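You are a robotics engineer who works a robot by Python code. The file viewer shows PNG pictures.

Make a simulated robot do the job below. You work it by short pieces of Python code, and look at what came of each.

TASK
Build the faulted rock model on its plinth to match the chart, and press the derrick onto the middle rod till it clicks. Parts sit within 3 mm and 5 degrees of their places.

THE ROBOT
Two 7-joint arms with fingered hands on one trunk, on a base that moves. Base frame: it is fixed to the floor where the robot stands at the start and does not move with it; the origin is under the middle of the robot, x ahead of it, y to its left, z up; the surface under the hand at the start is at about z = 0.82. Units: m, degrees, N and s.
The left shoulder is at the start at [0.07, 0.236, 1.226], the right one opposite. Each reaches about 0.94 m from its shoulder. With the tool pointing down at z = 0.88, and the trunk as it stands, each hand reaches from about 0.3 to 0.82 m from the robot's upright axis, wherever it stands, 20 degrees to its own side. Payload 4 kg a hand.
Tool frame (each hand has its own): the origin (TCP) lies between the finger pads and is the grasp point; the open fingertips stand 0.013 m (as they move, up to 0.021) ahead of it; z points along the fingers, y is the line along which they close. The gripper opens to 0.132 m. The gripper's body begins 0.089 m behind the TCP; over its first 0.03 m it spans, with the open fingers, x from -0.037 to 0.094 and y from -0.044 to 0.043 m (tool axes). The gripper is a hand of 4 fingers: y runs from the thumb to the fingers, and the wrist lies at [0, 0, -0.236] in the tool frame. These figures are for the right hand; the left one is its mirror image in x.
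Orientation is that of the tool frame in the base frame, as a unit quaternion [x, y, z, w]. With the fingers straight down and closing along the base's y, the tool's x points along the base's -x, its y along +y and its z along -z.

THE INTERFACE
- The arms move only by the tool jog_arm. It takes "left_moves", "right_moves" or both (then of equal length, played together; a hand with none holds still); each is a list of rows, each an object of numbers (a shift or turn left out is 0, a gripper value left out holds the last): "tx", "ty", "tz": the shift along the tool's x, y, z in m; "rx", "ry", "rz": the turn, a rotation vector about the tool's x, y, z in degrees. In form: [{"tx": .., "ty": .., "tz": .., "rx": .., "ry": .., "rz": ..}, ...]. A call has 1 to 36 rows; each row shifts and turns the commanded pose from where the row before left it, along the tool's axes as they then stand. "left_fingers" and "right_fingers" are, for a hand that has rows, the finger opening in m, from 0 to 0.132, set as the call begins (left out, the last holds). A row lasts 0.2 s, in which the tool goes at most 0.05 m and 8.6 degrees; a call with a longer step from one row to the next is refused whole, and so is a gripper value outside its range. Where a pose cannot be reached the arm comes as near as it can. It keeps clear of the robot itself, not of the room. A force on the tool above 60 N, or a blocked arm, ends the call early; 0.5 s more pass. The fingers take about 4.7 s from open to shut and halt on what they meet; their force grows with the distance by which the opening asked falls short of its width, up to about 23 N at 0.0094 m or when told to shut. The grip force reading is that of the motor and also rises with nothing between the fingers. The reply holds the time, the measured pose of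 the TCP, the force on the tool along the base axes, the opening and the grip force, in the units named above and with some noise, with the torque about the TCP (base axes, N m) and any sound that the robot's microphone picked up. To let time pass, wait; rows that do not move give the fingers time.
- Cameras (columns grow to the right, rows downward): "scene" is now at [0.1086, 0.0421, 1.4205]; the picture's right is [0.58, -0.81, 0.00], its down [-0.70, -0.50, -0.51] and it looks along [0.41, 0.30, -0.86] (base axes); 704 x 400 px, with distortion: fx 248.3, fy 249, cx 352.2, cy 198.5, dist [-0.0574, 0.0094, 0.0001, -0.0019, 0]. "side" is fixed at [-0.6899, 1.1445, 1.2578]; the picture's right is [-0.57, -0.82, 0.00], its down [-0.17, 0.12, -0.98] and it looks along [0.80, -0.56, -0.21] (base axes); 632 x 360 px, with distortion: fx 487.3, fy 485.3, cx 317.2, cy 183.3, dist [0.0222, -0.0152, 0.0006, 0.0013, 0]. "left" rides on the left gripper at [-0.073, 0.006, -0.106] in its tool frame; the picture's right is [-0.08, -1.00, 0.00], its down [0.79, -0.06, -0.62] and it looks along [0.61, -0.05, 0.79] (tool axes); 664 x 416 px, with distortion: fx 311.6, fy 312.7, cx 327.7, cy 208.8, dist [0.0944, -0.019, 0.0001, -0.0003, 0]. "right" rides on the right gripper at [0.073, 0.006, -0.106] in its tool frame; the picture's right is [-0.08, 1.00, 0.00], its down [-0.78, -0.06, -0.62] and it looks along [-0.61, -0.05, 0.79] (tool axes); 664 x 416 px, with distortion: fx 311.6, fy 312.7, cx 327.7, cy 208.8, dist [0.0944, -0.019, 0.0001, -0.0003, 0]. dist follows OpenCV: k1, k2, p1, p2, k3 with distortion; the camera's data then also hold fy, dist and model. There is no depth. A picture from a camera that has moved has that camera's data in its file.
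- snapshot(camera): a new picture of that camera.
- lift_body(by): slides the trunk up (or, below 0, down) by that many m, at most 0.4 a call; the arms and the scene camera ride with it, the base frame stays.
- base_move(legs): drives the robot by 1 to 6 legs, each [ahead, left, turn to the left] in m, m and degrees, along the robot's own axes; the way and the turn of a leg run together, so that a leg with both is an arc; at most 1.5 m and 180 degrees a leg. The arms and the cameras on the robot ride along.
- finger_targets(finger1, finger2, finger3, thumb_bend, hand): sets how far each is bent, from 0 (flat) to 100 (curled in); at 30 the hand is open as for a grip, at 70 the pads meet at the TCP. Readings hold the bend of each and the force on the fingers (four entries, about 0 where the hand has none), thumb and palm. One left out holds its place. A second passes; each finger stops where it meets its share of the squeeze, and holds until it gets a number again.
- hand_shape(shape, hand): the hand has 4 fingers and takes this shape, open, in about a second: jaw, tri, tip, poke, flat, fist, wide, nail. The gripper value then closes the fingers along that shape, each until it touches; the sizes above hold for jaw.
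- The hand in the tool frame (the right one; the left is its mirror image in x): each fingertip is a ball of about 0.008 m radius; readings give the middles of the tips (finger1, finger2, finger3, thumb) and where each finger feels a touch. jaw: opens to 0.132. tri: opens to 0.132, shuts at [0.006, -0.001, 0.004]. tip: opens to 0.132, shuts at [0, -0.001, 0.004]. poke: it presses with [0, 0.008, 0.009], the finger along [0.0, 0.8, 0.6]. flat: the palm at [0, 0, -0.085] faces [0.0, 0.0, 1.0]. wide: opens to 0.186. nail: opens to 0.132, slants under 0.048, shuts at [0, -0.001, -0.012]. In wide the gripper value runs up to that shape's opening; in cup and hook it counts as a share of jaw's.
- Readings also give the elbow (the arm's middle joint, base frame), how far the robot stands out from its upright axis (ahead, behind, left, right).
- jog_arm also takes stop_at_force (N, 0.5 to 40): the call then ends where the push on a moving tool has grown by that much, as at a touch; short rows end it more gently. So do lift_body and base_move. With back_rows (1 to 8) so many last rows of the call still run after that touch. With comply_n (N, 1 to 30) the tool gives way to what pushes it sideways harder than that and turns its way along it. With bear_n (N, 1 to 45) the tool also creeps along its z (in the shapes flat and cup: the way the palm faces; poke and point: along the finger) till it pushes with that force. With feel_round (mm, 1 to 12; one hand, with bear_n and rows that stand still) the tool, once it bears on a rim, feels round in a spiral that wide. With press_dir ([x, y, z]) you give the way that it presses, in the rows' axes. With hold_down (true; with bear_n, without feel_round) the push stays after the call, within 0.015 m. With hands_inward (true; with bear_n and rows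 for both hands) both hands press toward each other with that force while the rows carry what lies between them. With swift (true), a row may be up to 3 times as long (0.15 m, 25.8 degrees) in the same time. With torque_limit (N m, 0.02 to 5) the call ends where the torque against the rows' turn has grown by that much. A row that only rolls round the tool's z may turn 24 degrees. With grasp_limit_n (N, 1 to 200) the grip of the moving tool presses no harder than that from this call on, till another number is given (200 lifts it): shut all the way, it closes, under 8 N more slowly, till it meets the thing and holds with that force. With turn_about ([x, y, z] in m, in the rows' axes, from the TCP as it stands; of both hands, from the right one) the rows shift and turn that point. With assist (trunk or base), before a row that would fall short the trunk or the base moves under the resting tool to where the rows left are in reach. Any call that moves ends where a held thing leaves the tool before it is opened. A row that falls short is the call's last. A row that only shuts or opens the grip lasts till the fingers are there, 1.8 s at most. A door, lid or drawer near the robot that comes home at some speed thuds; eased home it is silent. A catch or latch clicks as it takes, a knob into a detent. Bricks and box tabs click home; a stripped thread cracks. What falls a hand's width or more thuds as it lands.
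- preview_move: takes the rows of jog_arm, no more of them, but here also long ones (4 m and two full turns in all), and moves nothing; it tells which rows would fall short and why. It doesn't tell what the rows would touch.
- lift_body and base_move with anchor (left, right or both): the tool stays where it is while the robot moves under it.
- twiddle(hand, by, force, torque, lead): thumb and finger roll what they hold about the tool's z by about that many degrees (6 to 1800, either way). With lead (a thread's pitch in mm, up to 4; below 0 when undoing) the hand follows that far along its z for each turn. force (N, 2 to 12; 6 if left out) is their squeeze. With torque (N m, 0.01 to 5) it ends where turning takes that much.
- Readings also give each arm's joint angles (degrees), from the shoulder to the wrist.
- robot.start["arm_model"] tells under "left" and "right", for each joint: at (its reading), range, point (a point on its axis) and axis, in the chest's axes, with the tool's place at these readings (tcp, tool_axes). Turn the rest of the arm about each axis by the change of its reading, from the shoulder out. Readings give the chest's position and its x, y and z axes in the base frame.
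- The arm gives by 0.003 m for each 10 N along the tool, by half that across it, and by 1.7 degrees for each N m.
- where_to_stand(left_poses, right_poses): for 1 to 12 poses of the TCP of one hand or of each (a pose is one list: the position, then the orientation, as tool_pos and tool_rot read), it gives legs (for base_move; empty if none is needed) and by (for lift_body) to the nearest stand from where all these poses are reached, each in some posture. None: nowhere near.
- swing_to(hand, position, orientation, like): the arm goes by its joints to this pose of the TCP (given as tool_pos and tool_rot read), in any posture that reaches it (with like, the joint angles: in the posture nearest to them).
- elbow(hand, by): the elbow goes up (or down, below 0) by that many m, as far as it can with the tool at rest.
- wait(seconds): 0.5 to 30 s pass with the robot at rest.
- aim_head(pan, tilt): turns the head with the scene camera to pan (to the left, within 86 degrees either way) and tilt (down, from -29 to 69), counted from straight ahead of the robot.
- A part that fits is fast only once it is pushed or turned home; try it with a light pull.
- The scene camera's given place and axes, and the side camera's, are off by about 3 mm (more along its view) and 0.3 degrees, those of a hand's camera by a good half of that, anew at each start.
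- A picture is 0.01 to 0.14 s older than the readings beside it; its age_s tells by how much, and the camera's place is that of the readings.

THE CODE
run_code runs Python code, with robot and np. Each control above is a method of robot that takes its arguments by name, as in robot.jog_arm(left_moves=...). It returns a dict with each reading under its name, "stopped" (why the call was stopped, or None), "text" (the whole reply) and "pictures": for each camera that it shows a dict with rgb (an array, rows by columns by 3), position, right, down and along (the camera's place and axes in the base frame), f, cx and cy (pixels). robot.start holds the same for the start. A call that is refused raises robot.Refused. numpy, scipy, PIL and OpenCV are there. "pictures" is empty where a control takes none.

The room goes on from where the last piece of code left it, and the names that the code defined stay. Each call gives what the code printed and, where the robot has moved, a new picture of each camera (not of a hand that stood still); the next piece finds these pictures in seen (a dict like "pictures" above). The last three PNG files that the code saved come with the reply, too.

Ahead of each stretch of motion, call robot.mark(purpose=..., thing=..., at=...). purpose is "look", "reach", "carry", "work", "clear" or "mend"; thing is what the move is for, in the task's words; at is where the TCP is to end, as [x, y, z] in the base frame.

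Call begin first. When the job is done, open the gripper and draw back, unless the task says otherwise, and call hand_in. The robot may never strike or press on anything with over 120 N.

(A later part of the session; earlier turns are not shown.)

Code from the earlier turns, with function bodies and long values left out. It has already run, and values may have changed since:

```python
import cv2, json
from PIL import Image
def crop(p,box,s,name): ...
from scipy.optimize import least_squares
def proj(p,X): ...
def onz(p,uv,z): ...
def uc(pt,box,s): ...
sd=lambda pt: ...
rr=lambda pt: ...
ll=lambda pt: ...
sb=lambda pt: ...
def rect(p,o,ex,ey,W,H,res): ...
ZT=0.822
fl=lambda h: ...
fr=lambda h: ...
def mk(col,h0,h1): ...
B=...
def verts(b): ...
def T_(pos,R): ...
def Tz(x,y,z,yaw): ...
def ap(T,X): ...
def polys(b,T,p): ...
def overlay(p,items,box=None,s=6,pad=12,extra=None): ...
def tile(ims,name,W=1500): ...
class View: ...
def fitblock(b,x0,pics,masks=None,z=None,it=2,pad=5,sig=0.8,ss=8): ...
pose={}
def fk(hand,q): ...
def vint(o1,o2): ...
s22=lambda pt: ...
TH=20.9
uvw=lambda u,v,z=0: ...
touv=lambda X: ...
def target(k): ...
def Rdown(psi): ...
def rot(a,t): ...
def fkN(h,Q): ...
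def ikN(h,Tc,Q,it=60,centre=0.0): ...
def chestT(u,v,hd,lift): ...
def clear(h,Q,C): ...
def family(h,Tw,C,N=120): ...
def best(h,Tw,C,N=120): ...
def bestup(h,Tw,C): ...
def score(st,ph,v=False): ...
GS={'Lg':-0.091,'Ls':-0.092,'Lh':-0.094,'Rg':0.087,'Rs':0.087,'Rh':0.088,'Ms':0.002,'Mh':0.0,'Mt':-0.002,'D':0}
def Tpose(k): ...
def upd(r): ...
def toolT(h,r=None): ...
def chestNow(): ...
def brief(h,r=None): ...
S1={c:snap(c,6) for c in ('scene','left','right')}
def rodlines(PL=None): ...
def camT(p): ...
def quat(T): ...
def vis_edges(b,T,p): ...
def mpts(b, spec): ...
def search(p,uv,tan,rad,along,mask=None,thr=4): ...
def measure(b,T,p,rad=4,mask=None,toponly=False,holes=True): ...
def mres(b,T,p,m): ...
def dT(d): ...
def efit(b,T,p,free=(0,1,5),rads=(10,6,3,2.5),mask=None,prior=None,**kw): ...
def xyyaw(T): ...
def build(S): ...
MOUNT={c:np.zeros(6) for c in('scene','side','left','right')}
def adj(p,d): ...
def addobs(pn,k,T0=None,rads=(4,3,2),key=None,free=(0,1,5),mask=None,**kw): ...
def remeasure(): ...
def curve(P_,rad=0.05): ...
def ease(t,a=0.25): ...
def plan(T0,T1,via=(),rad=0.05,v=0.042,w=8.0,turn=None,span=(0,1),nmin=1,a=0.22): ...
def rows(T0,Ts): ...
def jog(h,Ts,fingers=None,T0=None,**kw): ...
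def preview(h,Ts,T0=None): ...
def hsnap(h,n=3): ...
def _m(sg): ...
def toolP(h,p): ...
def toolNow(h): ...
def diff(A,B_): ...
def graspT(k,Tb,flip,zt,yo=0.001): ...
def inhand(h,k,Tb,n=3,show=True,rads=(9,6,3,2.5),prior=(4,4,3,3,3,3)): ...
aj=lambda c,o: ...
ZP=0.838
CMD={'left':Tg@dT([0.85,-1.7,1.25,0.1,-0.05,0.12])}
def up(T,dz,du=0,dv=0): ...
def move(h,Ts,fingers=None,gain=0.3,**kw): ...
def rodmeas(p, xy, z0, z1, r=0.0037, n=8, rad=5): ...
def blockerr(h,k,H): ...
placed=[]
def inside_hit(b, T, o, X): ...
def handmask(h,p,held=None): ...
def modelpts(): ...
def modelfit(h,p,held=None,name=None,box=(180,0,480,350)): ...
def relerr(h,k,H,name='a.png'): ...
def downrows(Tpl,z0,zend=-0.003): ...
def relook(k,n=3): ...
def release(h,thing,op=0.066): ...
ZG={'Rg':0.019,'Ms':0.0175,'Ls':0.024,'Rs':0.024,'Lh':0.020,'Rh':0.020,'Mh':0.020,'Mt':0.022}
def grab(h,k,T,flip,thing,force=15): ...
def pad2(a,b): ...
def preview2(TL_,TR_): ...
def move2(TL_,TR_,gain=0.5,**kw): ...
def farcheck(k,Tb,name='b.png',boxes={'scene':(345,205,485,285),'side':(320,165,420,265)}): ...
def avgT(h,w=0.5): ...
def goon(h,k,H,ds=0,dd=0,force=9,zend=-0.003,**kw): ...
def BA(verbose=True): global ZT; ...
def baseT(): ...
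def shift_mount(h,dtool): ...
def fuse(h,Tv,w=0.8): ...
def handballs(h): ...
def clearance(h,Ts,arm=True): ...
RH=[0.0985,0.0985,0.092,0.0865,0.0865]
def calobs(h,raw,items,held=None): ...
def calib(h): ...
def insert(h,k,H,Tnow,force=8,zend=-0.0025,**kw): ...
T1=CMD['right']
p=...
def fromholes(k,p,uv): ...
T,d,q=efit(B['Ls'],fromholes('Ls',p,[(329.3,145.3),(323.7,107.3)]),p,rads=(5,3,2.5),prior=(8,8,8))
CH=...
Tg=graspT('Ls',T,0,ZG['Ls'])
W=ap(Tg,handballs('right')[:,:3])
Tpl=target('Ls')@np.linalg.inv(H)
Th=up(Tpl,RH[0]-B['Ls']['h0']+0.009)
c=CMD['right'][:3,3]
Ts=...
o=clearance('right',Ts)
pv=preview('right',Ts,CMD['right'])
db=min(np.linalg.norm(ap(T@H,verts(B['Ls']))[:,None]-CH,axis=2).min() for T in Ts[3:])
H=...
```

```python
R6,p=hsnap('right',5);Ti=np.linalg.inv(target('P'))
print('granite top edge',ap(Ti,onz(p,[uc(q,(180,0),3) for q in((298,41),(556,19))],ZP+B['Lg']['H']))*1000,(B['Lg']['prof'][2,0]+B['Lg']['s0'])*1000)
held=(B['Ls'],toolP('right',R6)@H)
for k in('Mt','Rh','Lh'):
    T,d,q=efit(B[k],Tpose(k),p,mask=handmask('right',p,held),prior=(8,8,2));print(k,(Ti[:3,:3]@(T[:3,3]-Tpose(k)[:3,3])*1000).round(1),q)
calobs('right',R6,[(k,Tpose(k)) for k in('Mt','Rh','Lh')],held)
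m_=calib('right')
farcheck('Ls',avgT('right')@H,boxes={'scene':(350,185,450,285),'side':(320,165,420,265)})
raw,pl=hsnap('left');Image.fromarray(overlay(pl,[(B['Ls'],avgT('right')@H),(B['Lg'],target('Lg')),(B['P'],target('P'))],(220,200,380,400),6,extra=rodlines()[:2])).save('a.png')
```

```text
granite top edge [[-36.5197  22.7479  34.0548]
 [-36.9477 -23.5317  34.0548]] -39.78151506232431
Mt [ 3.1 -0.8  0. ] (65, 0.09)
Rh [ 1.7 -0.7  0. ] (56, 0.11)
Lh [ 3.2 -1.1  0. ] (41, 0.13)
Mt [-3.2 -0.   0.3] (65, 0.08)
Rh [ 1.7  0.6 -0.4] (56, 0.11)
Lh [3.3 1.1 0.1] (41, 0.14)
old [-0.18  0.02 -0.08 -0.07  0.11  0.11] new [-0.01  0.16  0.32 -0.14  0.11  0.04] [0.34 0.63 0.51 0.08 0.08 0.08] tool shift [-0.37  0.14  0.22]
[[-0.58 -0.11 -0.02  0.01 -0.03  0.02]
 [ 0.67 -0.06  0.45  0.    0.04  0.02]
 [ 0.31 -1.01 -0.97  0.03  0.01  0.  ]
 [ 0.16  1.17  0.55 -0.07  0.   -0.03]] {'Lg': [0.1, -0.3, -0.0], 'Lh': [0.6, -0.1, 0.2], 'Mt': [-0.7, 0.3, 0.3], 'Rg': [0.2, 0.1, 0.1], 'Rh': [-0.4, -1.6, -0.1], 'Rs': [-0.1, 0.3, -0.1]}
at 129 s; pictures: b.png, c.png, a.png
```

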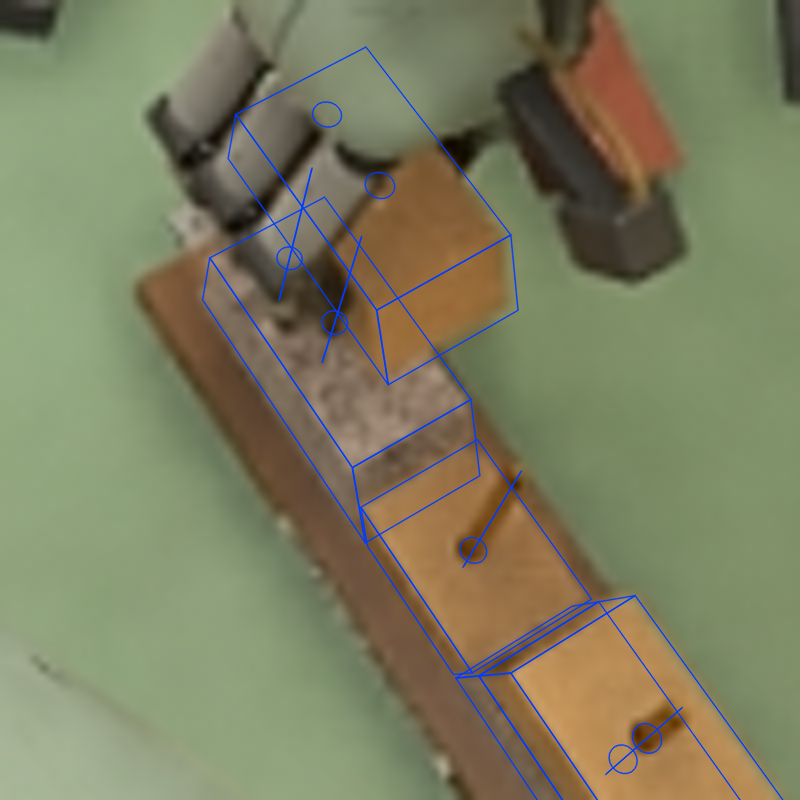

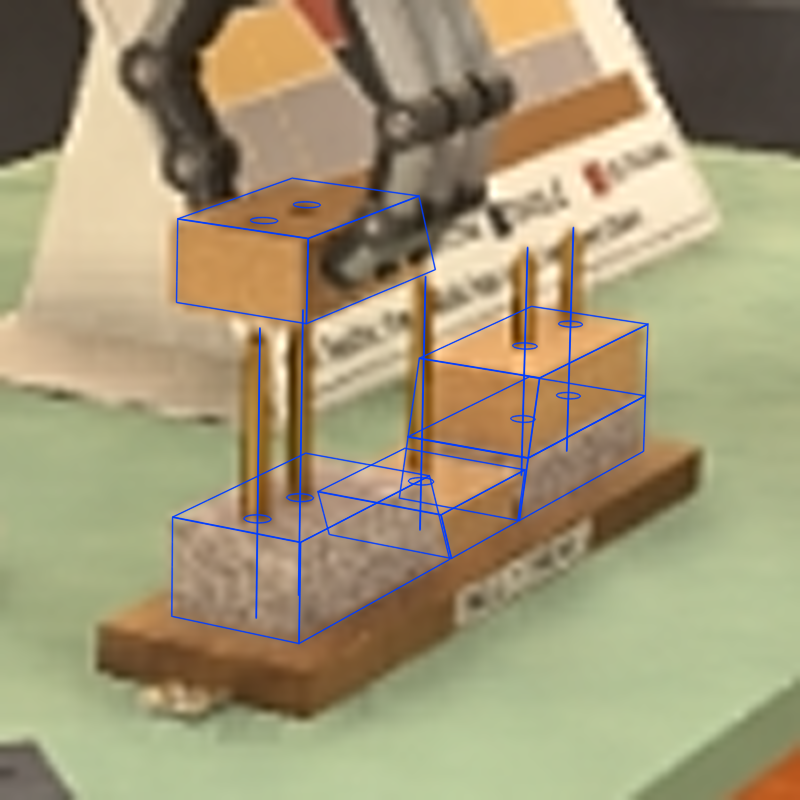

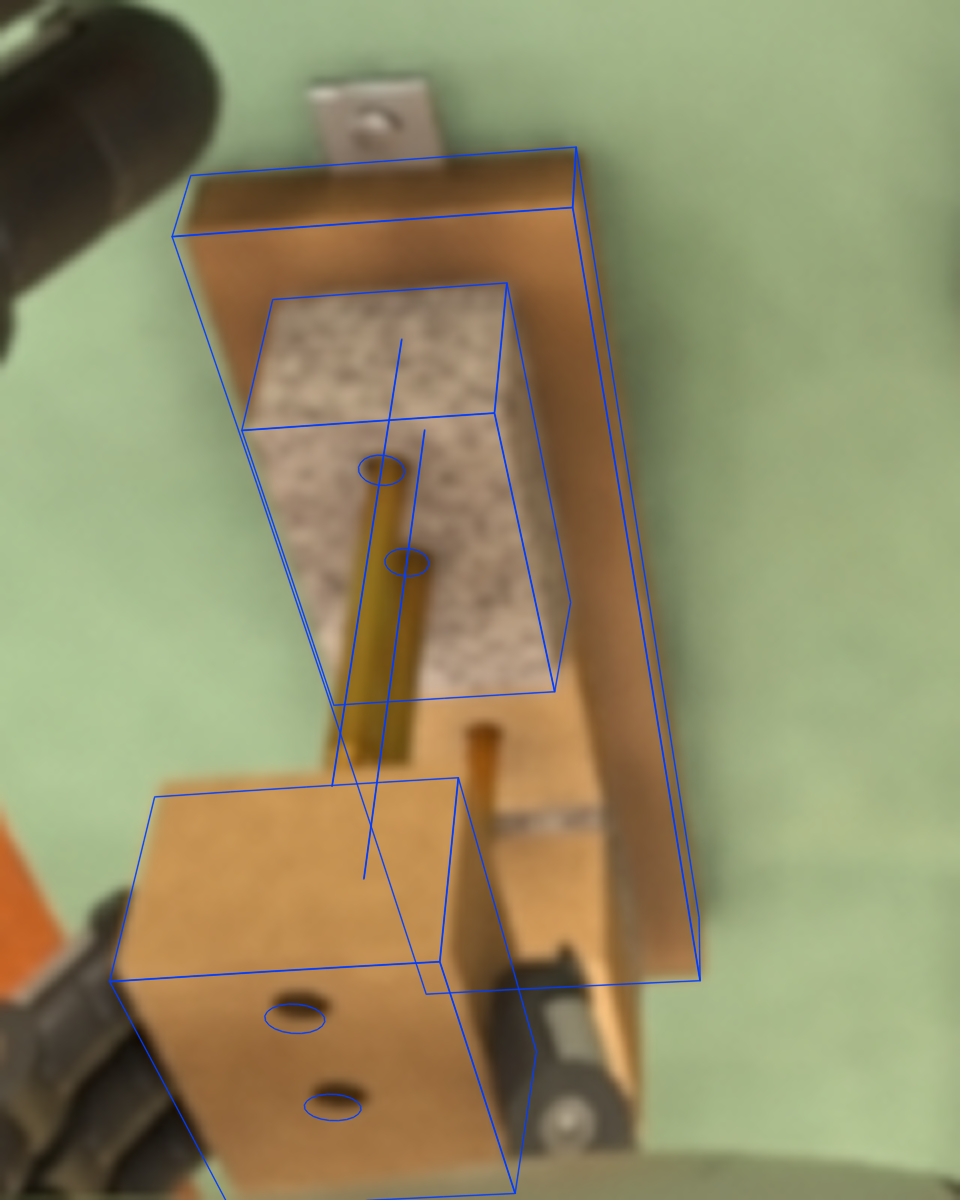

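```python
def modelfit(h,p,held=None,name=None,box=(180,0,480,350)):
    X,D,W=modelpts();o=np.array(p['position']);out=np.cross(D,[0,0,1]);vv=o-X;vv[:,2]=0;vv/=np.linalg.norm(vv,axis=1,keepdims=True)
    ok=(W>0)
    for k in placed: ok&=~inside_hit(B[k],target(k),o,X)
    X,D,W=X[ok],D[ok],np.abs(W[ok]);mask=handmask(h,p,held);d=np.zeros(3);Rp=target('P')[:3,:3]
    for rad,al in((10,5),(6,4),(4,3),(2.5,2)):
        Xs=X+Rp@d/1000;uv=proj(p,Xs);tan=proj(p,Xs+D*1e-4)-uv;tan/=np.linalg.norm(tan,axis=1,keepdims=True)+1e-12
        m=search(p,uv,tan,rad,al,mask);k=m[:,0].astype(int)
        f=lambda x:np.r_[((proj(p,X[k]+Rp@x/1000)-m[:,1:3])*m[:,3:5]).sum(1)*W[k],x/[4,4,1]*0.5]
        r=least_squares(f,d,loss='soft_l1' if rad>3 else 'cauchy',f_scale=0.5);d=r.x
    sd_=np.sqrt(np.diag(np.linalg.inv(r.jac.T@r.jac)))*0.6
    print('model in picture',d.round(2),'sd',sd_.round(2),len(k),np.median(np.abs(r.fun)).round(2))
    if name:
        s=3;im=overlay(p,[held] if held else [],box,s,extra=[e+Rp@d/1000 for e in rodlines()[:5]])
        for a,b in zip(proj(p,X[k]+Rp@d/1000),m[:,1:3]):
            for q,c in((a,(0,60,255)),(b,(255,0,0))):cv2.circle(im,tuple(np.round((q-box[:2]+0.5)*s-0.5).astype(int).tolist()),2,c,-1)
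        Image.fromarray(im).save(name)
    return d
MOUNT['right']=m_;shift_mount('right',[-0.8,0,0])
H,Tv=relerr('right','Ls',H,'b.png');blockerr('right','Ls',H);ev=diff(target('Ls'),Tv@H)
if abs(ev[0]+1.9)<0.9:
    e=insert('right','Ls',H,fuse('right',Tv,0.85),force=8,comply_n=3)
    H,Tv=relerr('right','Ls',H)
```

```text
in hand Ls shift [-1.3  -0.09 -0.13  0.07  0.06  0.05] (129, 0.13) pos [-12.9   0.4  23.2] world [0.2613 0.3665 0.9447] rpy [  0.29   0.41 -68.65]
model in picture [1.53 0.13 0.82] sd [0.17 0.14 0.85] 26 0.13
block vs place (visual) [-1.81 -0.01 71.84  0.28  0.42  0.35]
block vs place: reading [-0.45 -0.73 71.28  0.28  0.42  0.32] cam [-0.28  0.12 72.66  0.28  0.42  0.35]
t 133.5 stop None | tool_pos=[0.266, 0.3532, 0.8948] contact_force=[1.0, -1.9, 5.0] ft_torque=[-0.03, 0.04, -0.01] finger_gap=0.0431 finger forces=[5.0, 5.1, 5.2, 0.1, 15.4, 0.1] joint angles=[96.4, -11.3, -112.8, 91.8, -65.9, 5.5, 38.6] {}
  err mm [ 1.   0.5 -2. ] deg [0.03 0.03 0.19] rows 22
block vs place: reading [ 1.01 -0.46 -0.52  0.03 -0.03 -0.19] cam [ 0.44 -0.62 -0.22  0.01  0.12 -0.14]
in hand Ls shift [ 0.13 -0.06  0.43 -0.13  0.04  0.07] (119, 0.14) pos [-12.8   0.4  22.8] world [0.2608 0.3654 0.8723] rpy [ -0.13   0.16 -69.07]
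model in picture [-1.11 -0.97 -0.53] sd [0.12 0.09 0.37] 29 0.17
block vs place (visual) [ 1.68  0.29  0.75 -0.13  0.16 -0.07]
at 134 s; pictures: scene, right, side, b.png, a.png
```

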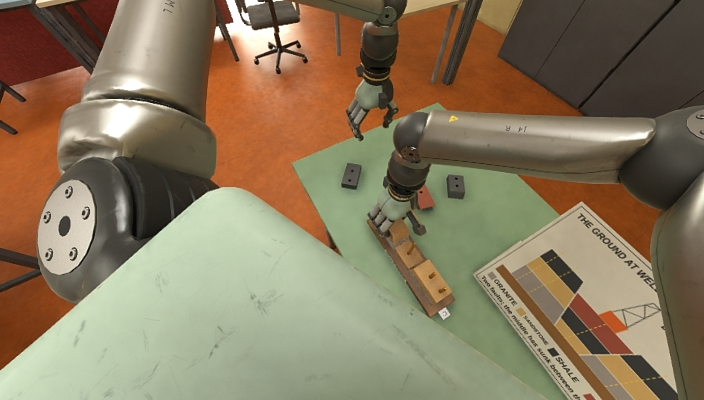

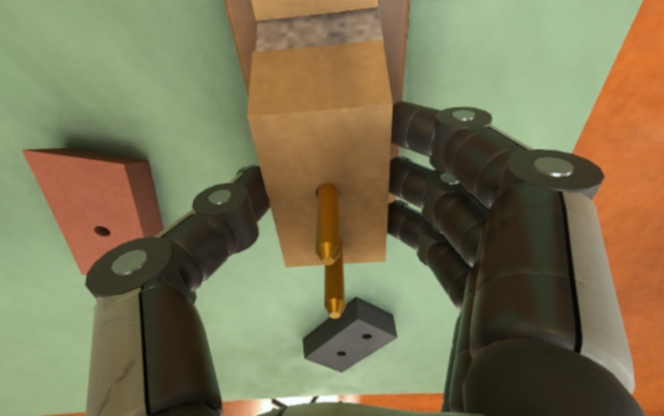

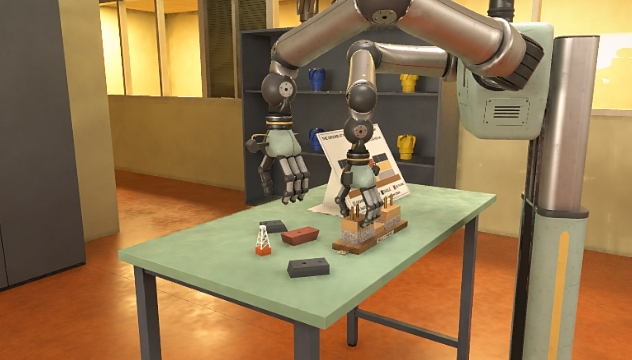

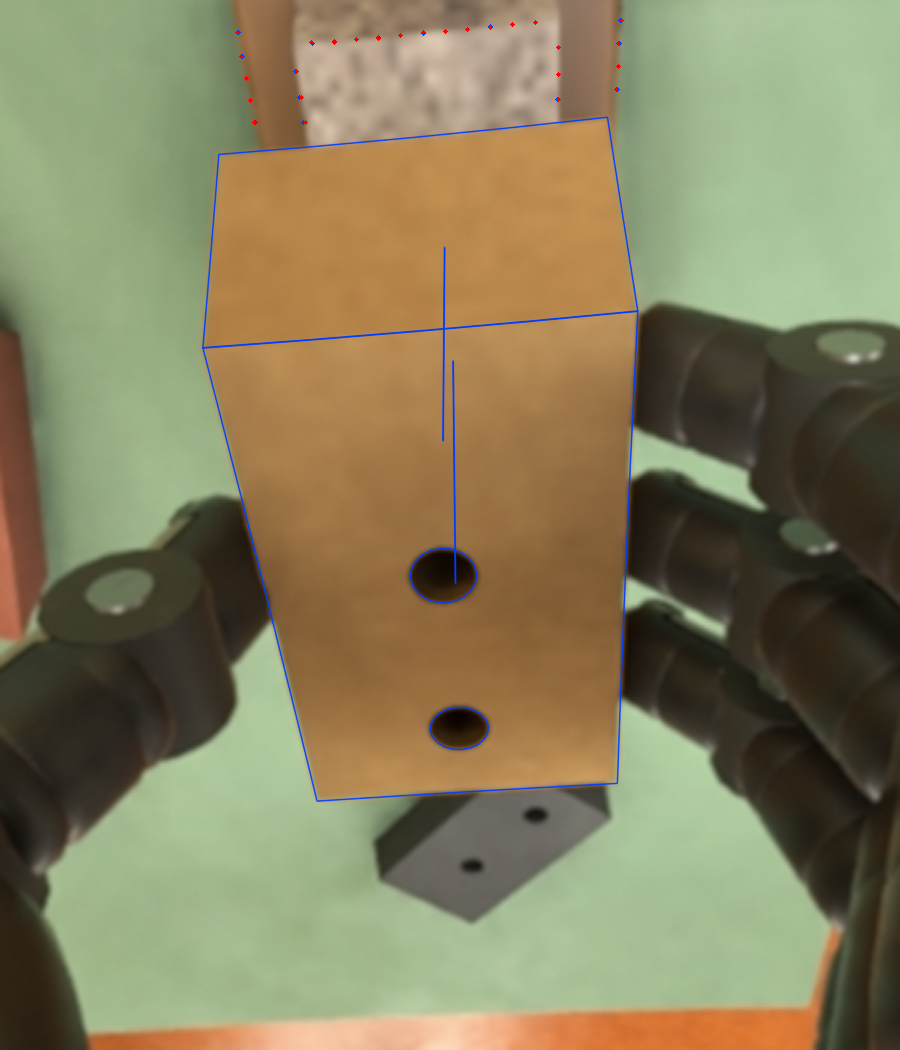

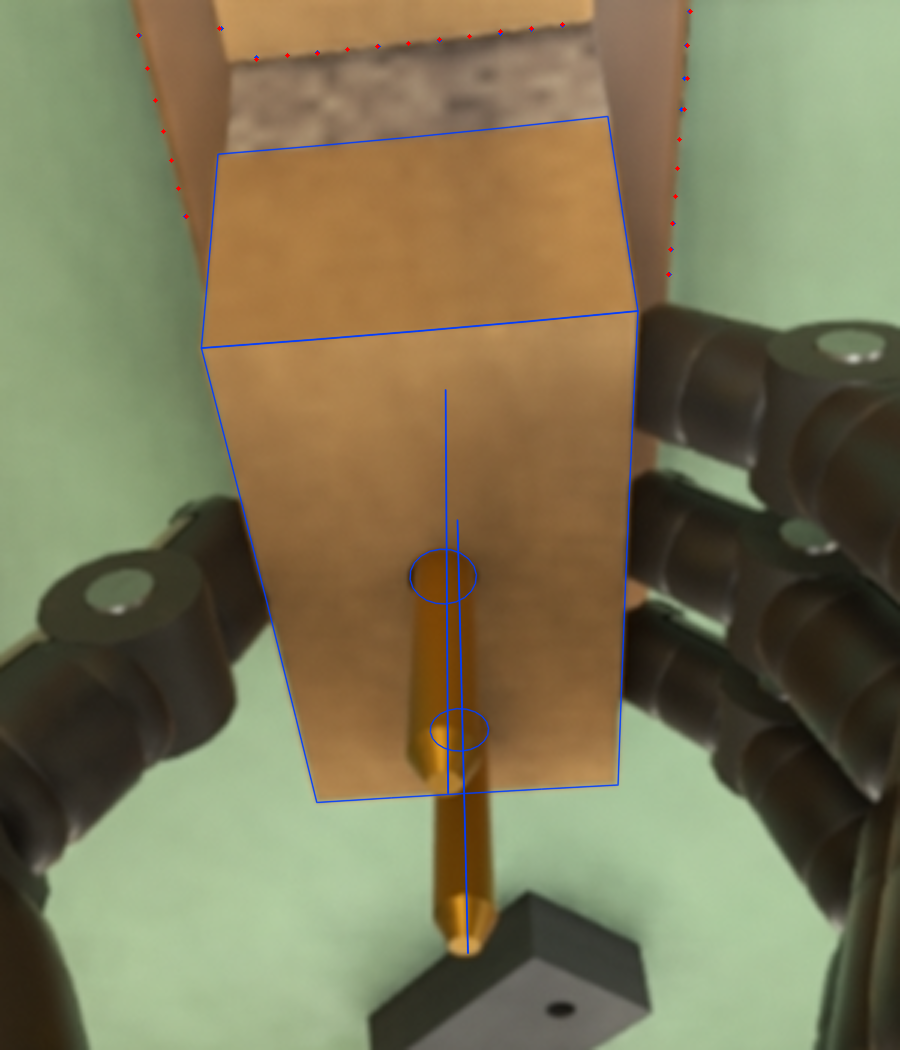

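```python
placed.append('Ls')
p1=adj(S1['right'],MOUNT['right']);crop(S1['right'],(225,225,265,255),24,'a.png')
print([touv(x) for x in onz(p1,[uc(q,(200,0),4) for q in((155,973),(204,969),(207,951))],ZT+0.0233)])
for k in('Rh','Lh','Mt','D'):relook(k)
```

```text
[array([ 0.8041, -0.3465]), array([ 0.8168, -0.3202]), array([ 0.8065, -0.3093])]
scene check Rh [-0.5 -0.6 -0.1] (18, 0.08)
scene check Lh [ 0.8 -0.8  0.1] (17, 0.04)
scene check Mt [-1.1  0.4 -1.1] (19, 0.15)
Traceback (most recent call last):
  File "code35", line 6, in relook
    ps=adj(snap('scene',n),MOUNT['scene']);T,d,q=efit(B[k],Tpose(k),ps,rads=(2,2),prior=(2,2,4));print('scene check',k,d[[0,1,5]].round(1),q)
                                                 ~~~~^^^^^^^^^^^^^^^^^^^^^^^^^^^^^^^^^^^^^^^^^^^
  File "code17", line 66, in efit
    r=least_squares(f,d[free],loss='soft_l1' if rad>4 else 'cauchy',f_scale=0.6);d[free]=r.x;T=T0@dT(d)
  File "code17", line 64, in f
    dd=np.zeros(6);dd[free]=x;r=mres(b,T0@dT(dd),p,m)
                                ~~~~^^^^^^^^^^^^^^^^^
  File "code17", line 57, in mres
    def mres(b,T,p,m): return ((proj(p,ap(T,mpts(b,m['spec'])))-m['uv'])*m['n']).sum(1)*m['w']
                                                   ~^^^^^^^^
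TypeError: 'NoneType' object is not subscriptable
at 134 s; pictures: a.png
```

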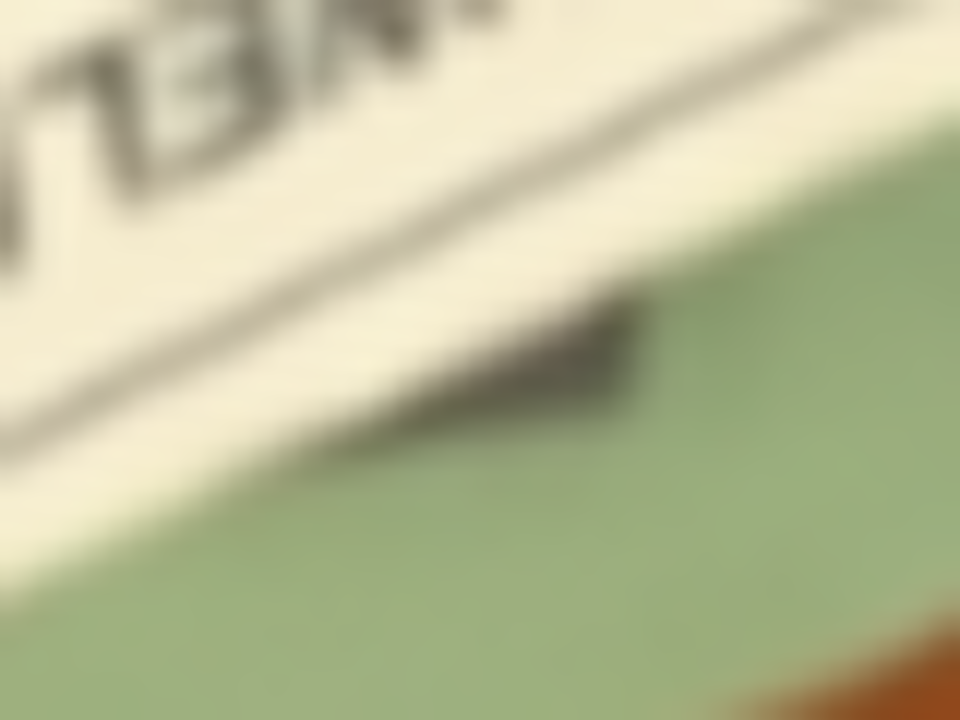

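```python
CMD['right']=up(avgT('right'),-0.0015);T1=CMD['right'];c=T1[:3,3]
Th=T_(uvw(0.785,-0.345,1.05),Rdown(TH+200))
TsR=plan(T1,Th,via=[[c[0],c[1],1.01],uvw(0.53,-0.06,1.165),up(Th,0.125,0.01,0.02)[:3,3]],rad=[0.05,0.12,0.06],span=(0.2,0.9))
o=clearance('right',TsR);print(len(TsR),o[:,0].round(3))
ThL=graspT('Rh',Tpose('Rh'),0,0.065)
TsL=[CMD['left']]*6+plan(CMD['left'],ThL,via=[up(ThL,0.06)[:3,3]],rad=0.06,nmin=14)
pv=preview2(TsL,TsR)
if 'every row' in pv['text'] and o[:,0].min()>0.035:
    release('right','left sandstone block')
    robot.mark(purpose='reach',thing='middle shale block',at=uvw(0.775,-0.335,0.84).tolist())
    r=move2(TsL,TsR,gain=0.6)
    R7,p=hsnap('right',5);crop(R7,(0,0,664,416),2,'a.png')
```

```text
min clearance hand-chart 0.048 (row 28) fingers-rods 0.027 arm-chart 0.093 ik 0.0274 [[ 130.   57. -147.   72.  -76.   26.  -77.]]
29 [0.225 0.227 0.231 0.237 0.244 0.24  0.217 0.189 0.163 0.14  0.122 0.109 0.1   0.09  0.077 0.067 0.063 0.068 0.069 0.067 0.073 0.085 0.089 0.076 0.064 0.055
 0.05  0.048 0.048]
right hand would fall short: row 21, 22, 23 (row 21: joint 3, 5 at its end (1 is at the shoulder); short by 0.031 m and 1.0 degrees; another posture of the arm reaches the last pose; with assist the robot looks for a place from which the rows are in reach)
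left fingertips at the last pose, as now bent (base frame): [[0.16, 0.597, 0.88], [0.152, 0.576, 0.88], [0.144, 0.554, 0.88], [0.229, 0.546, 0.881]]
right fingertips at the last pose, as now bent (base frame): [[0.85, -0.079, 1.046], [0.835, -0.061, 1.046], [0.819, -0.045, 1.046], [0.88, -0.022, 1.048]]
at 134 s; pictures: scene, side
```

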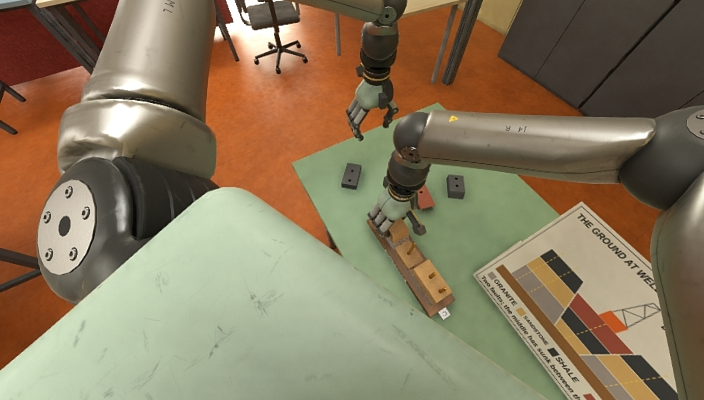

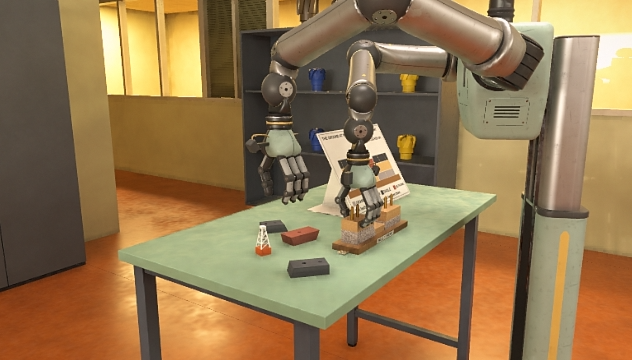

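```python
Th=T_(uvw(0.785,-0.345,1.0),Rdown(TH+200))
TsR=plan(T1,Th,via=[[c[0],c[1],1.0],uvw(0.785,0.115,1.0)],rad=[0.04,0.11],span=(0.3,1))
o=clearance('right',TsR);print(len(TsR),o[:,0].round(3))
pv=preview2(TsL,TsR)
if 'every row' in pv['text'] and o[:,0].min()>0.035:
    release('right','left sandstone block')
    robot.mark(purpose='reach',thing='middle shale block',at=uvw(0.775,-0.335,0.84).tolist())
    r=move2(TsL,TsR,gain=0.6)
    R7,p=hsnap('right',5);crop(R7,(0,0,664,416),2,'a.png')
```

```text
min clearance hand-chart 0.035 (row 12) fingers-rods 0.027 arm-chart 0.075 ik 0.0006 [[ 124.   58. -147.   73.  -69.   24.  -75.]]
30 [0.225 0.227 0.231 0.236 0.243 0.237 0.211 0.186 0.152 0.117 0.084 0.053 0.035 0.043 0.066 0.063 0.069 0.068 0.068 0.068 0.068 0.068 0.068 0.067 0.067 0.067
 0.067 0.067 0.067 0.067]
every row is in reach
left fingertips at the last pose, as now bent (base frame): [[0.16, 0.597, 0.88], [0.152, 0.576, 0.88], [0.144, 0.554, 0.88], [0.229, 0.546, 0.881]]
right fingertips at the last pose, as now bent (base frame): [[0.849, -0.079, 0.996], [0.834, -0.061, 0.996], [0.819, -0.045, 0.996], [0.88, -0.022, 0.998]]
at 134 s; pictures: scene, side
```

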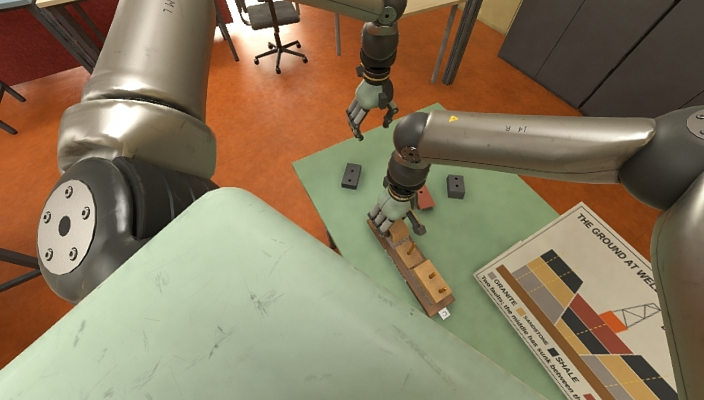

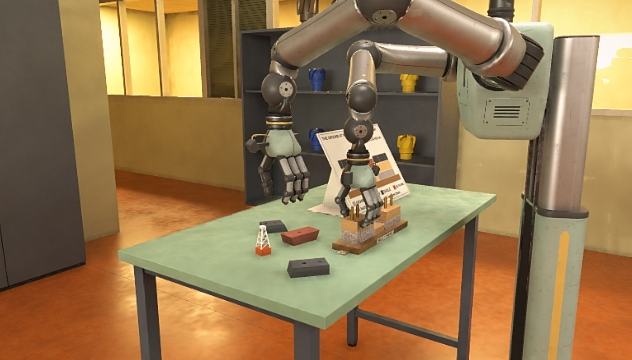

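```python
Th=T_(uvw(0.785,-0.345,0.98),Rdown(TH+200))
TsR=plan(T1,Th,via=[[c[0],c[1],1.0],uvw(0.778,0.15,1.0)],rad=[0.04,0.11],span=(0.3,1))
o=clearance('right',TsR);print(len(TsR),o[:,0].round(3))
pv=preview2(TsL,TsR)
if 'every row' in pv['text'] and o[:,0].min()>0.035:
    release('right','left sandstone block')
    robot.mark(purpose='reach',thing='middle shale block',at=uvw(0.775,-0.335,0.84).tolist())
    r=move2(TsL,TsR,gain=0.6)
    R7,p=hsnap('right',5);crop(R7,(0,0,664,416),2,'a.png')
```

```text
min clearance hand-chart 0.057 (row 12) fingers-rods 0.027 arm-chart 0.075 ik 0.0006 [[ 122.   58. -147.   73.  -66.   24.  -74.]]
30 [0.225 0.227 0.231 0.236 0.243 0.237 0.213 0.186 0.153 0.12  0.09  0.066 0.057 0.065 0.08  0.073 0.07  0.067 0.068 0.069 0.07  0.071 0.072 0.073 0.074 0.074
 0.075 0.075 0.075 0.075]
every row is in reach
left fingertips at the last pose, as now bent (base frame): [[0.16, 0.597, 0.88], [0.152, 0.576, 0.88], [0.144, 0.554, 0.88], [0.229, 0.546, 0.881]]
right fingertips at the last pose, as now bent (base frame): [[0.85, -0.079, 0.977], [0.835, -0.062, 0.977], [0.819, -0.045, 0.977], [0.88, -0.022, 0.979]]
t 135.9 stop None | tool_pos=[0.2657, 0.3536, 0.895] contact_force=[0.0, -1.0, 0.2] ft_torque=[0.01, -0.02, 0.01] finger_gap=0.0654 finger forces=[0.0, 0.1, 0.0, 0.0, 0.0, 0.1] joint angles=[96.5, -11.4, -112.8, 91.8, -66.0, 5.5, 38.7] {}
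t 142.8 stop None | tool_pos=[0.1901, 0.5604, 0.8871] contact_force=[0.3, -0.1, 0.0] ft_torque=[0.01, 0.01, -0.03] finger_gap=0.0654 finger forces=[0.0, 0.1, 0.0, 0.0, 0.0, 0.0] joint angles=[102.5, 51.1, -125.8, 104.0, -63.1, 1.3, -105.9] {}
  err [-0.02 -2.42 -1.9  -0.41 -0.01 -0.16] [-0.25 -3.1  -0.78 -0.39  0.1  -0.  ]
t 142.8 stop None | tool_pos=[0.8566, -0.0435, 0.9816] contact_force=[-0.2, 0.5, 0.6] ft_torque=[-0.02, -0.01, 0.01] finger_gap=0.0655 finger forces=[0.0, 0.1, 0.1, 0.0, 0.0, 0.0] joint angles=[116.0, 62.3, -133.4, 71.1, -74.6, 17.3, -78.1] {}
  err [ 1.05  0.68 -1.6  -0.01  0.26  0.08] [ 0.82 -0.09 -2.32  0.    0.06 -0.06]
at 143 s; pictures: scene, right, left, side, a.png
```

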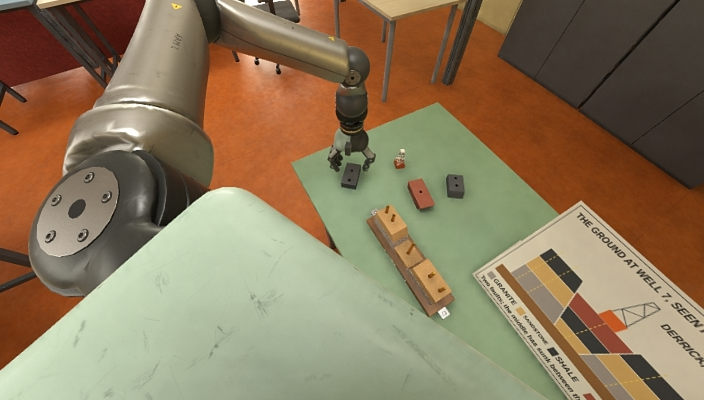

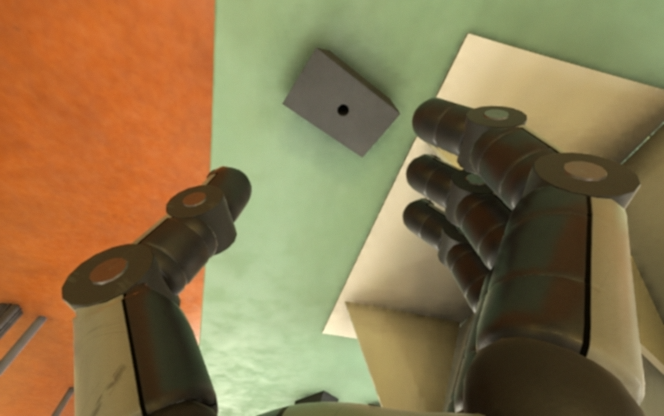

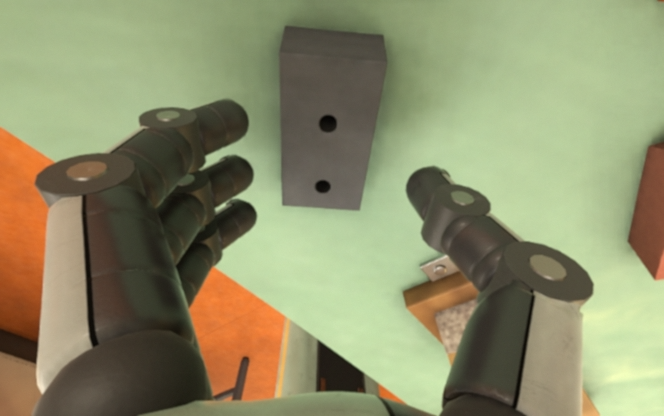

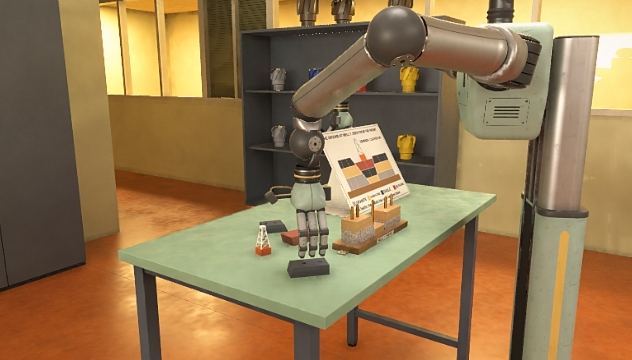

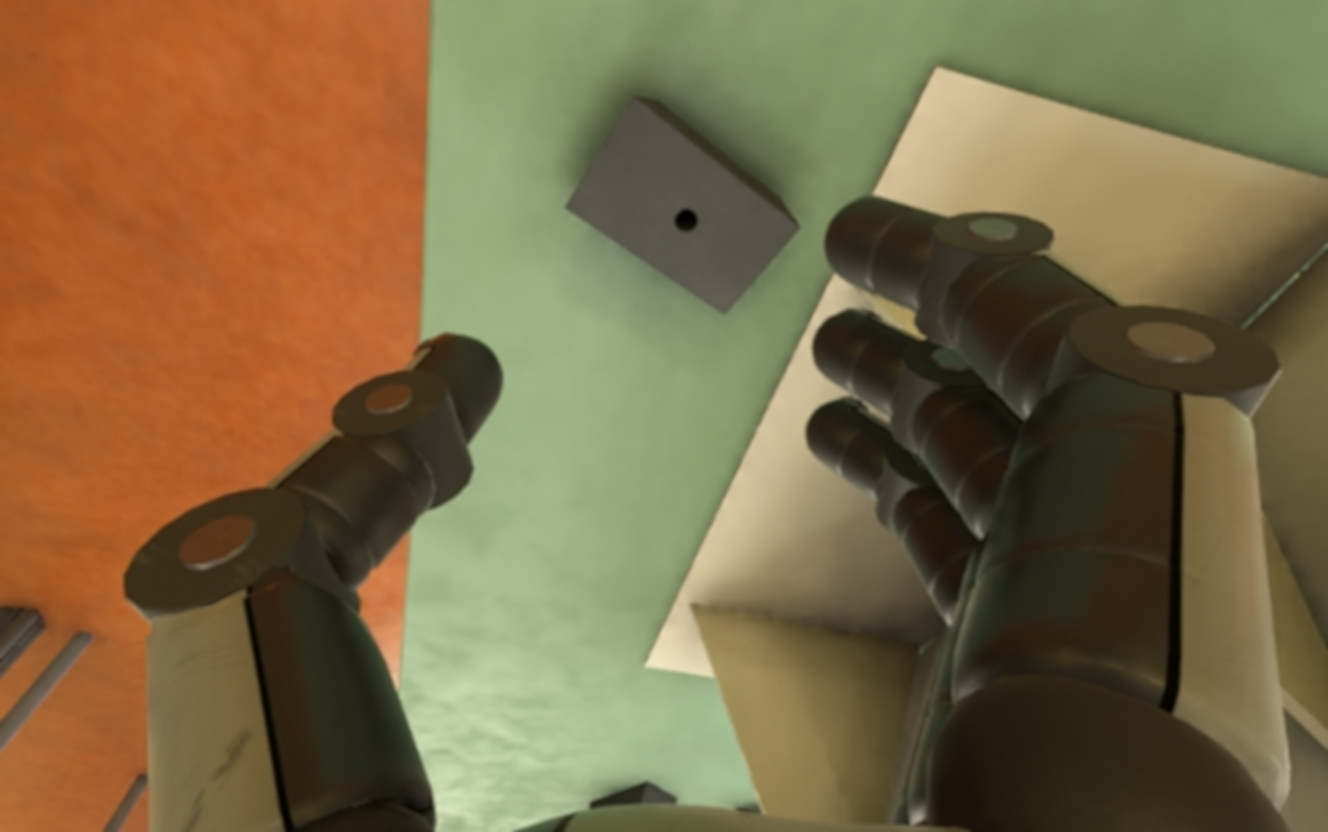

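```python
cs=onz(p,[uc(q,(0,0),2) for q in((634,97),(800,227),(724,314),(566,206),(686,220))],ZT+B['Mh']['H'])
ax=(cs[1]+cs[2]-cs[0]-cs[3])/2;L=np.linalg.norm(ax);ax/=L;print(L,np.linalg.norm(cs[0]-cs[3]),((cs[:4]-cs[4])@ax)*1000,B['Mh']['prof']*1000)
yaw=np.degrees(np.arctan2(ax[1],ax[0]));ims=[];fits=[]
for dy in(0,180):
    T,d,q=efit(B['Mh'],Tz(*cs[4,:2],ZT,yaw+dy),p,rads=(6,4,3),prior=(8,8,8));print(dy,xyyaw(T),touv(T[:3,3]),d,q);ims.append(overlay(p,[(B['Mh'],T)],s=5,pad=8));fits.append(T)
tile(ims,'a.png')
```

```text
0.07994612191701303 0.04644430433785239 [-40.8417  38.8594  38.804  -41.3872] [[-30.7501   0.    ]
 [ 32.6798   0.    ]
 [ 38.8619  23.3104]
 [-41.8892  23.3104]]
0 [   0.8349   -0.034  -178.7813] [ 0.7678 -0.3297] [-0.0407  0.053   0.      0.      0.      0.193 ] (85, 0.1)
180 [ 0.8379 -0.034   1.3325] [ 0.7706 -0.3307] [ 2.9933 -0.0875  0.      0.      0.      0.3068] (79, 0.14)
at 143 s; pictures: a.png
```

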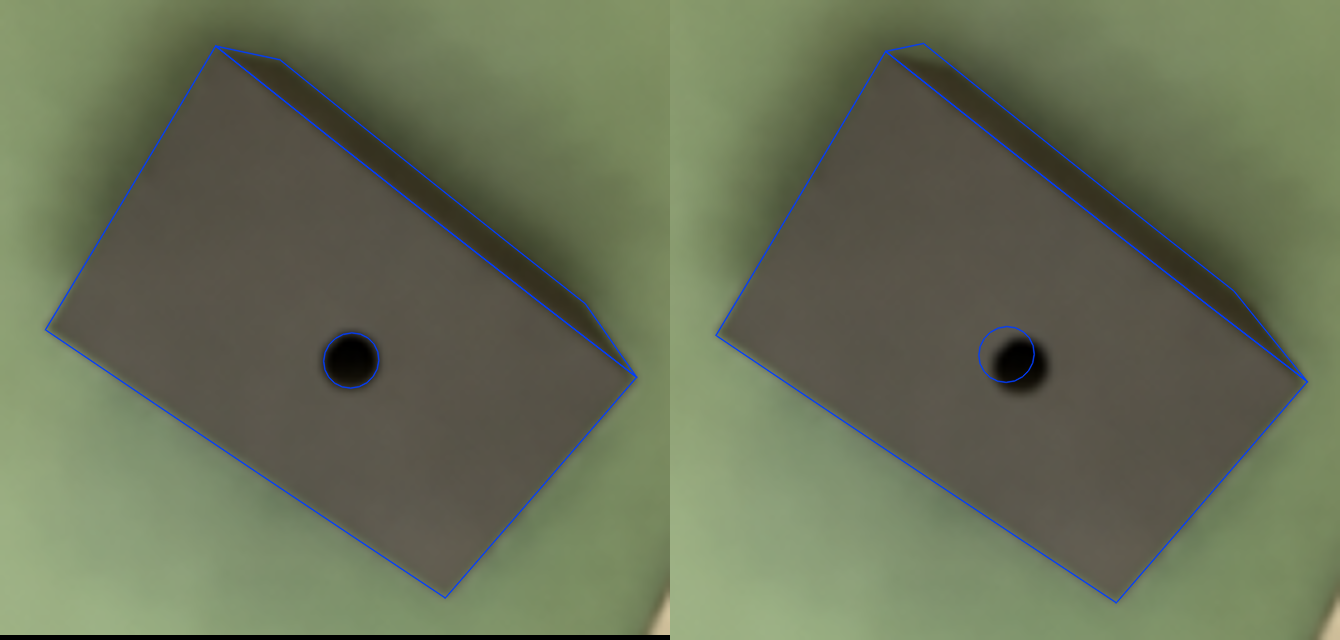

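```python
pose['Mh']=xyyaw(fits[0])
CH=np.array([uvw(0.503+(0.655-0.503)*a,-0.402+0.425*b,0.822+0.268*a) for a in np.linspace(0,1,30) for b in np.linspace(0,1,43)]+[uvw(0.688-0.08*a-0.1*c_*(1-a),v_,0.822+0.17*a) for a in np.linspace(0,1,18) for v_ in(-0.064,-0.317) for c_ in(0,.3,.6)]+[uvw(0.697,0.02-0.42*b,0.824) for b in np.linspace(0,1,38)])
Th=graspT('Mh',Tpose('Mh'),1,0.055)
Ts=plan(CMD['right'],Th,v=0.02,span=(0,0.95))
o=clearance('right',Ts+[up(Th,-0.035)]);pv=preview('right',Ts+[up(Th,-0.035)],CMD['right'])
if 'every row' in pv['text'] and o[:,0].min()>0.012 and o[:,2].min()>0.03:
    robot.mark(purpose='reach',thing='middle shale block',at=up(Th,-0.035)[:3,3].tolist())
    r=move('right',Ts,gain=0.5)
    raw,p=hsnap('right');T,d,q=efit(B['Mh'],Tpose('Mh'),p,prior=(8,8,8));print(d,q)
    if np.abs(d).max()<5 and q[0]>50 and q[1]<0.8: H=grab('right','Mh',T,1,'middle shale block',force=14)
```

```text
min clearance hand-chart 0.025 (row 8) fingers-rods 0.495 arm-chart 0.057 ik 0.0000 [[ 101.   58. -140.   72.  -52.   17. -118.]]
every row is in reach
right fingertips at the last pose, as now bent (base frame): [[0.859, -0.076, 0.836], [0.836, -0.075, 0.835], [0.813, -0.077, 0.836], [0.834, 0.008, 0.837]]
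t 144.8 stop None | tool_pos=[0.8338, -0.0366, 0.8736] contact_force=[-0.8, 0.1, 0.6] ft_torque=[-0.01, -0.01, 0.0] finger_gap=0.0658 finger forces=[0.1, 0.1, 0.0, 0.1, 0.1, 0.0] joint angles=[97.3, 63.8, -123.8, 73.2, -64.6, 10.4, -124.3] {}
  err mm [-1.2  1.5  1.6] deg [-0.34 -0.    0.19] rows 8
  cam err [-1.9   0.96  0.11 -0.26  0.14  0.07]
[ 0.4971  0.0166  0.      0.      0.     -0.0619] (68, 0.25)
t 146.6 stop None | tool_pos=[0.8346, -0.0357, 0.842] contact_force=[-0.7, 0.0, -0.4] ft_torque=[-0.03, 0.01, 0.0] finger_gap=0.0658 finger forces=[0.0, 0.0, 0.0, 0.0, 0.0, 0.0] joint angles=[92.4, 61.8, -123.8, 70.0, -60.2, 11.1, -124.1] {}
  err mm [ 0.1  0.6 -1.8] deg [-0.23 -0.    0.13] rows 6
  cam err [ 0.89 -0.38 -2.17 -0.16  0.17  0.15]
t 148.5 stop None | tool_pos=[0.8357, -0.0348, 0.8409] contact_force=[-0.4, 0.6, 0.7] ft_torque=[-0.02, 0.05, 0.01] finger_gap=0.0429 finger forces=[4.5, 4.4, 4.6, 0.0, 14.1, 0.0] joint angles=[92.3, 61.7, -123.8, 70.0, -60.1, 11.1, -124.0] {}
[[0.0234, 0.0231, 0.0047], [-0.0001, 0.0229, 0.0057], [-0.0232, 0.0226, 0.0042], [0.0006, -0.0238, 0.0027]]
in hand Mh shift [ 0.48  0.22 -1.23 -0.16 -0.27  0.03] (74, 0.12) pos [-0.5 -0.8 21.2] world [ 0.8348 -0.0342  0.8187] rpy [   0.18   -0.22 -178.89]
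at 149 s; pictures: scene, right, side, a.png
```

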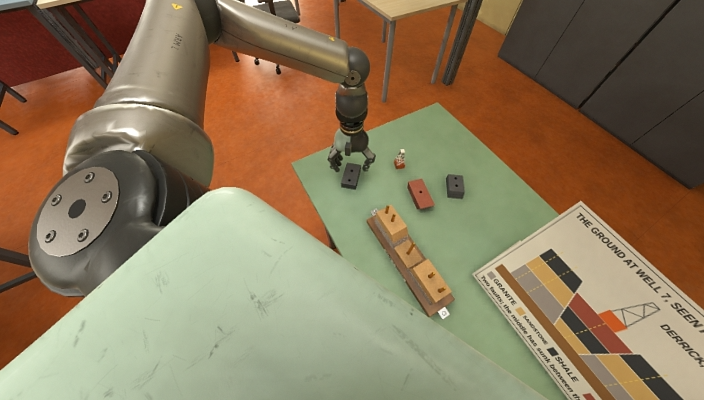

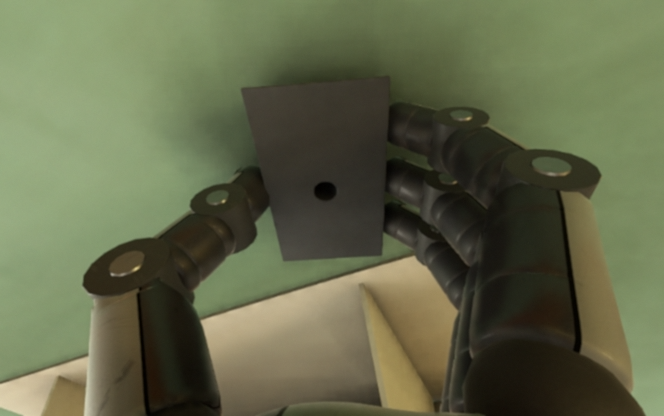

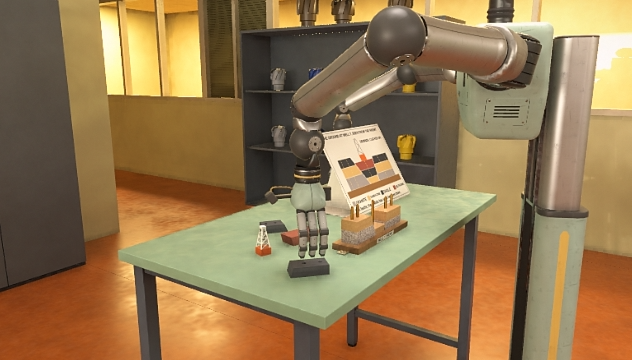

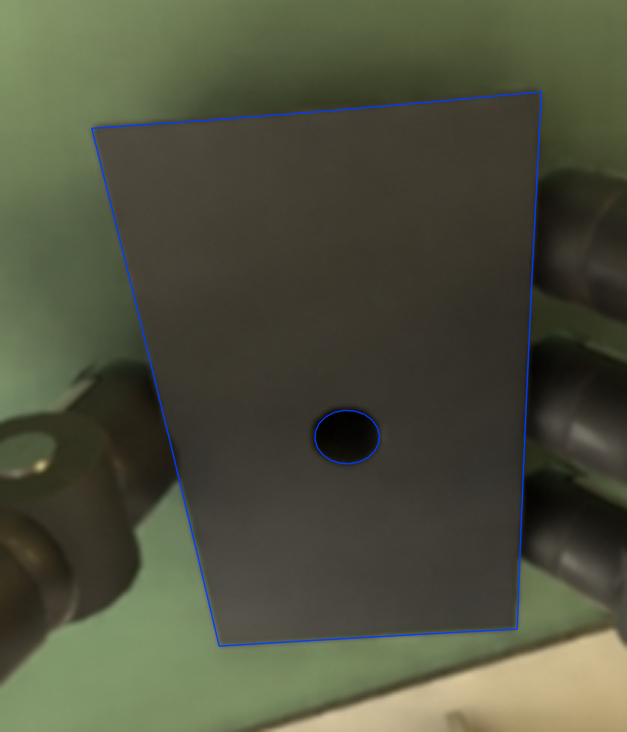

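```python
Tpl=target('Mh')@np.linalg.inv(H);Th=up(Tpl,RH[2]-B['Mh']['h0']+0.009);c=CMD['right'][:3,3]
Ts=plan(CMD['right'],Th,via=[c+[0,0,0.075]+uvw(0.012,0),uvw(0.778,0.15,0.99),uvw(0.56,0.16,1.0),up(Th,0.038)[:3,3]],rad=[0.05,0.09,0.08,0.035],a=0.2,span=(0.4,0.92),turn=110)
o=clearance('right',Ts);print(o[:,0].round(3));pv=preview('right',Ts,CMD['right'])
db=min(np.linalg.norm(ap(T@H,verts(B['Mh']))[:,None]-CH,axis=2).min() for T in Ts[3:]);print('block-chart',db)
if 'every row' in pv['text'] and o[3:,0].min()>0.03 and db>0.03:
    robot.mark(purpose='carry',thing='middle shale block',at=Tpl[:3,3].tolist())
    r=move('right',Ts,gain=0.5)
    H,Tv=relerr('right','Mh',H);blockerr('right','Mh',H)
```

```text
min clearance hand-chart 0.027 (row 0) fingers-rods 0.034 arm-chart 0.060 ik 0.0000 [[ 104.    2. -107.  114.  -69.    6. -134.]]
[0.027 0.034 0.047 0.065 0.071 0.066 0.063 0.06  0.058 0.057 0.056 0.055 0.054 0.054 0.062 0.078 0.09  0.086 0.076 0.062 0.057 0.062 0.075 0.094 0.114 0.135
 0.154 0.163 0.161 0.158 0.157]
every row is in reach
right fingertips at the last pose, as now bent (base frame): [[0.317, 0.306, 0.956], [0.325, 0.284, 0.956], [0.333, 0.263, 0.956], [0.268, 0.262, 0.958]]
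block-chart 0.05871925082326818
t 155.7 stop None | tool_pos=[0.2984, 0.2757, 0.9602] contact_force=[-0.1, 0.3, -1.9] ft_torque=[0.01, -0.01, 0.03] finger_gap=0.043 finger forces=[4.6, 4.5, 4.8, 0.0, 13.9, 0.1] joint angles=[108.1, 1.1, -111.0, 115.6, -63.7, 7.2, -131.9] {}
  err mm [1.4 1.5 0. ] deg [0.1  0.05 0.03] rows 31
  cam err [ 0.82  1.52 -0.9  -0.02 -0.08  0.04]
in hand Mh shift [-0.13 -0.03 -0.03 -0.23 -0.32  0.04] (76, 0.13) pos [-0.4 -0.8 21.3] world [0.298  0.2746 0.9399] rpy [ -0.22  -0.41 -69.  ]
model in picture [1.91 1.05 0.13] sd [0.16 0.13 0.42] 71 0.25
block vs place (visual) [-2.83  0.44 83.87 -0.22 -0.41 -0.  ]
block vs place: reading [-1.59  1.43 83.06 -0.33 -0.28  0.01] cam [-0.92  1.49 84.   -0.22 -0.41 -0.  ]
at 156 s; pictures: scene, right, side, a.png
```

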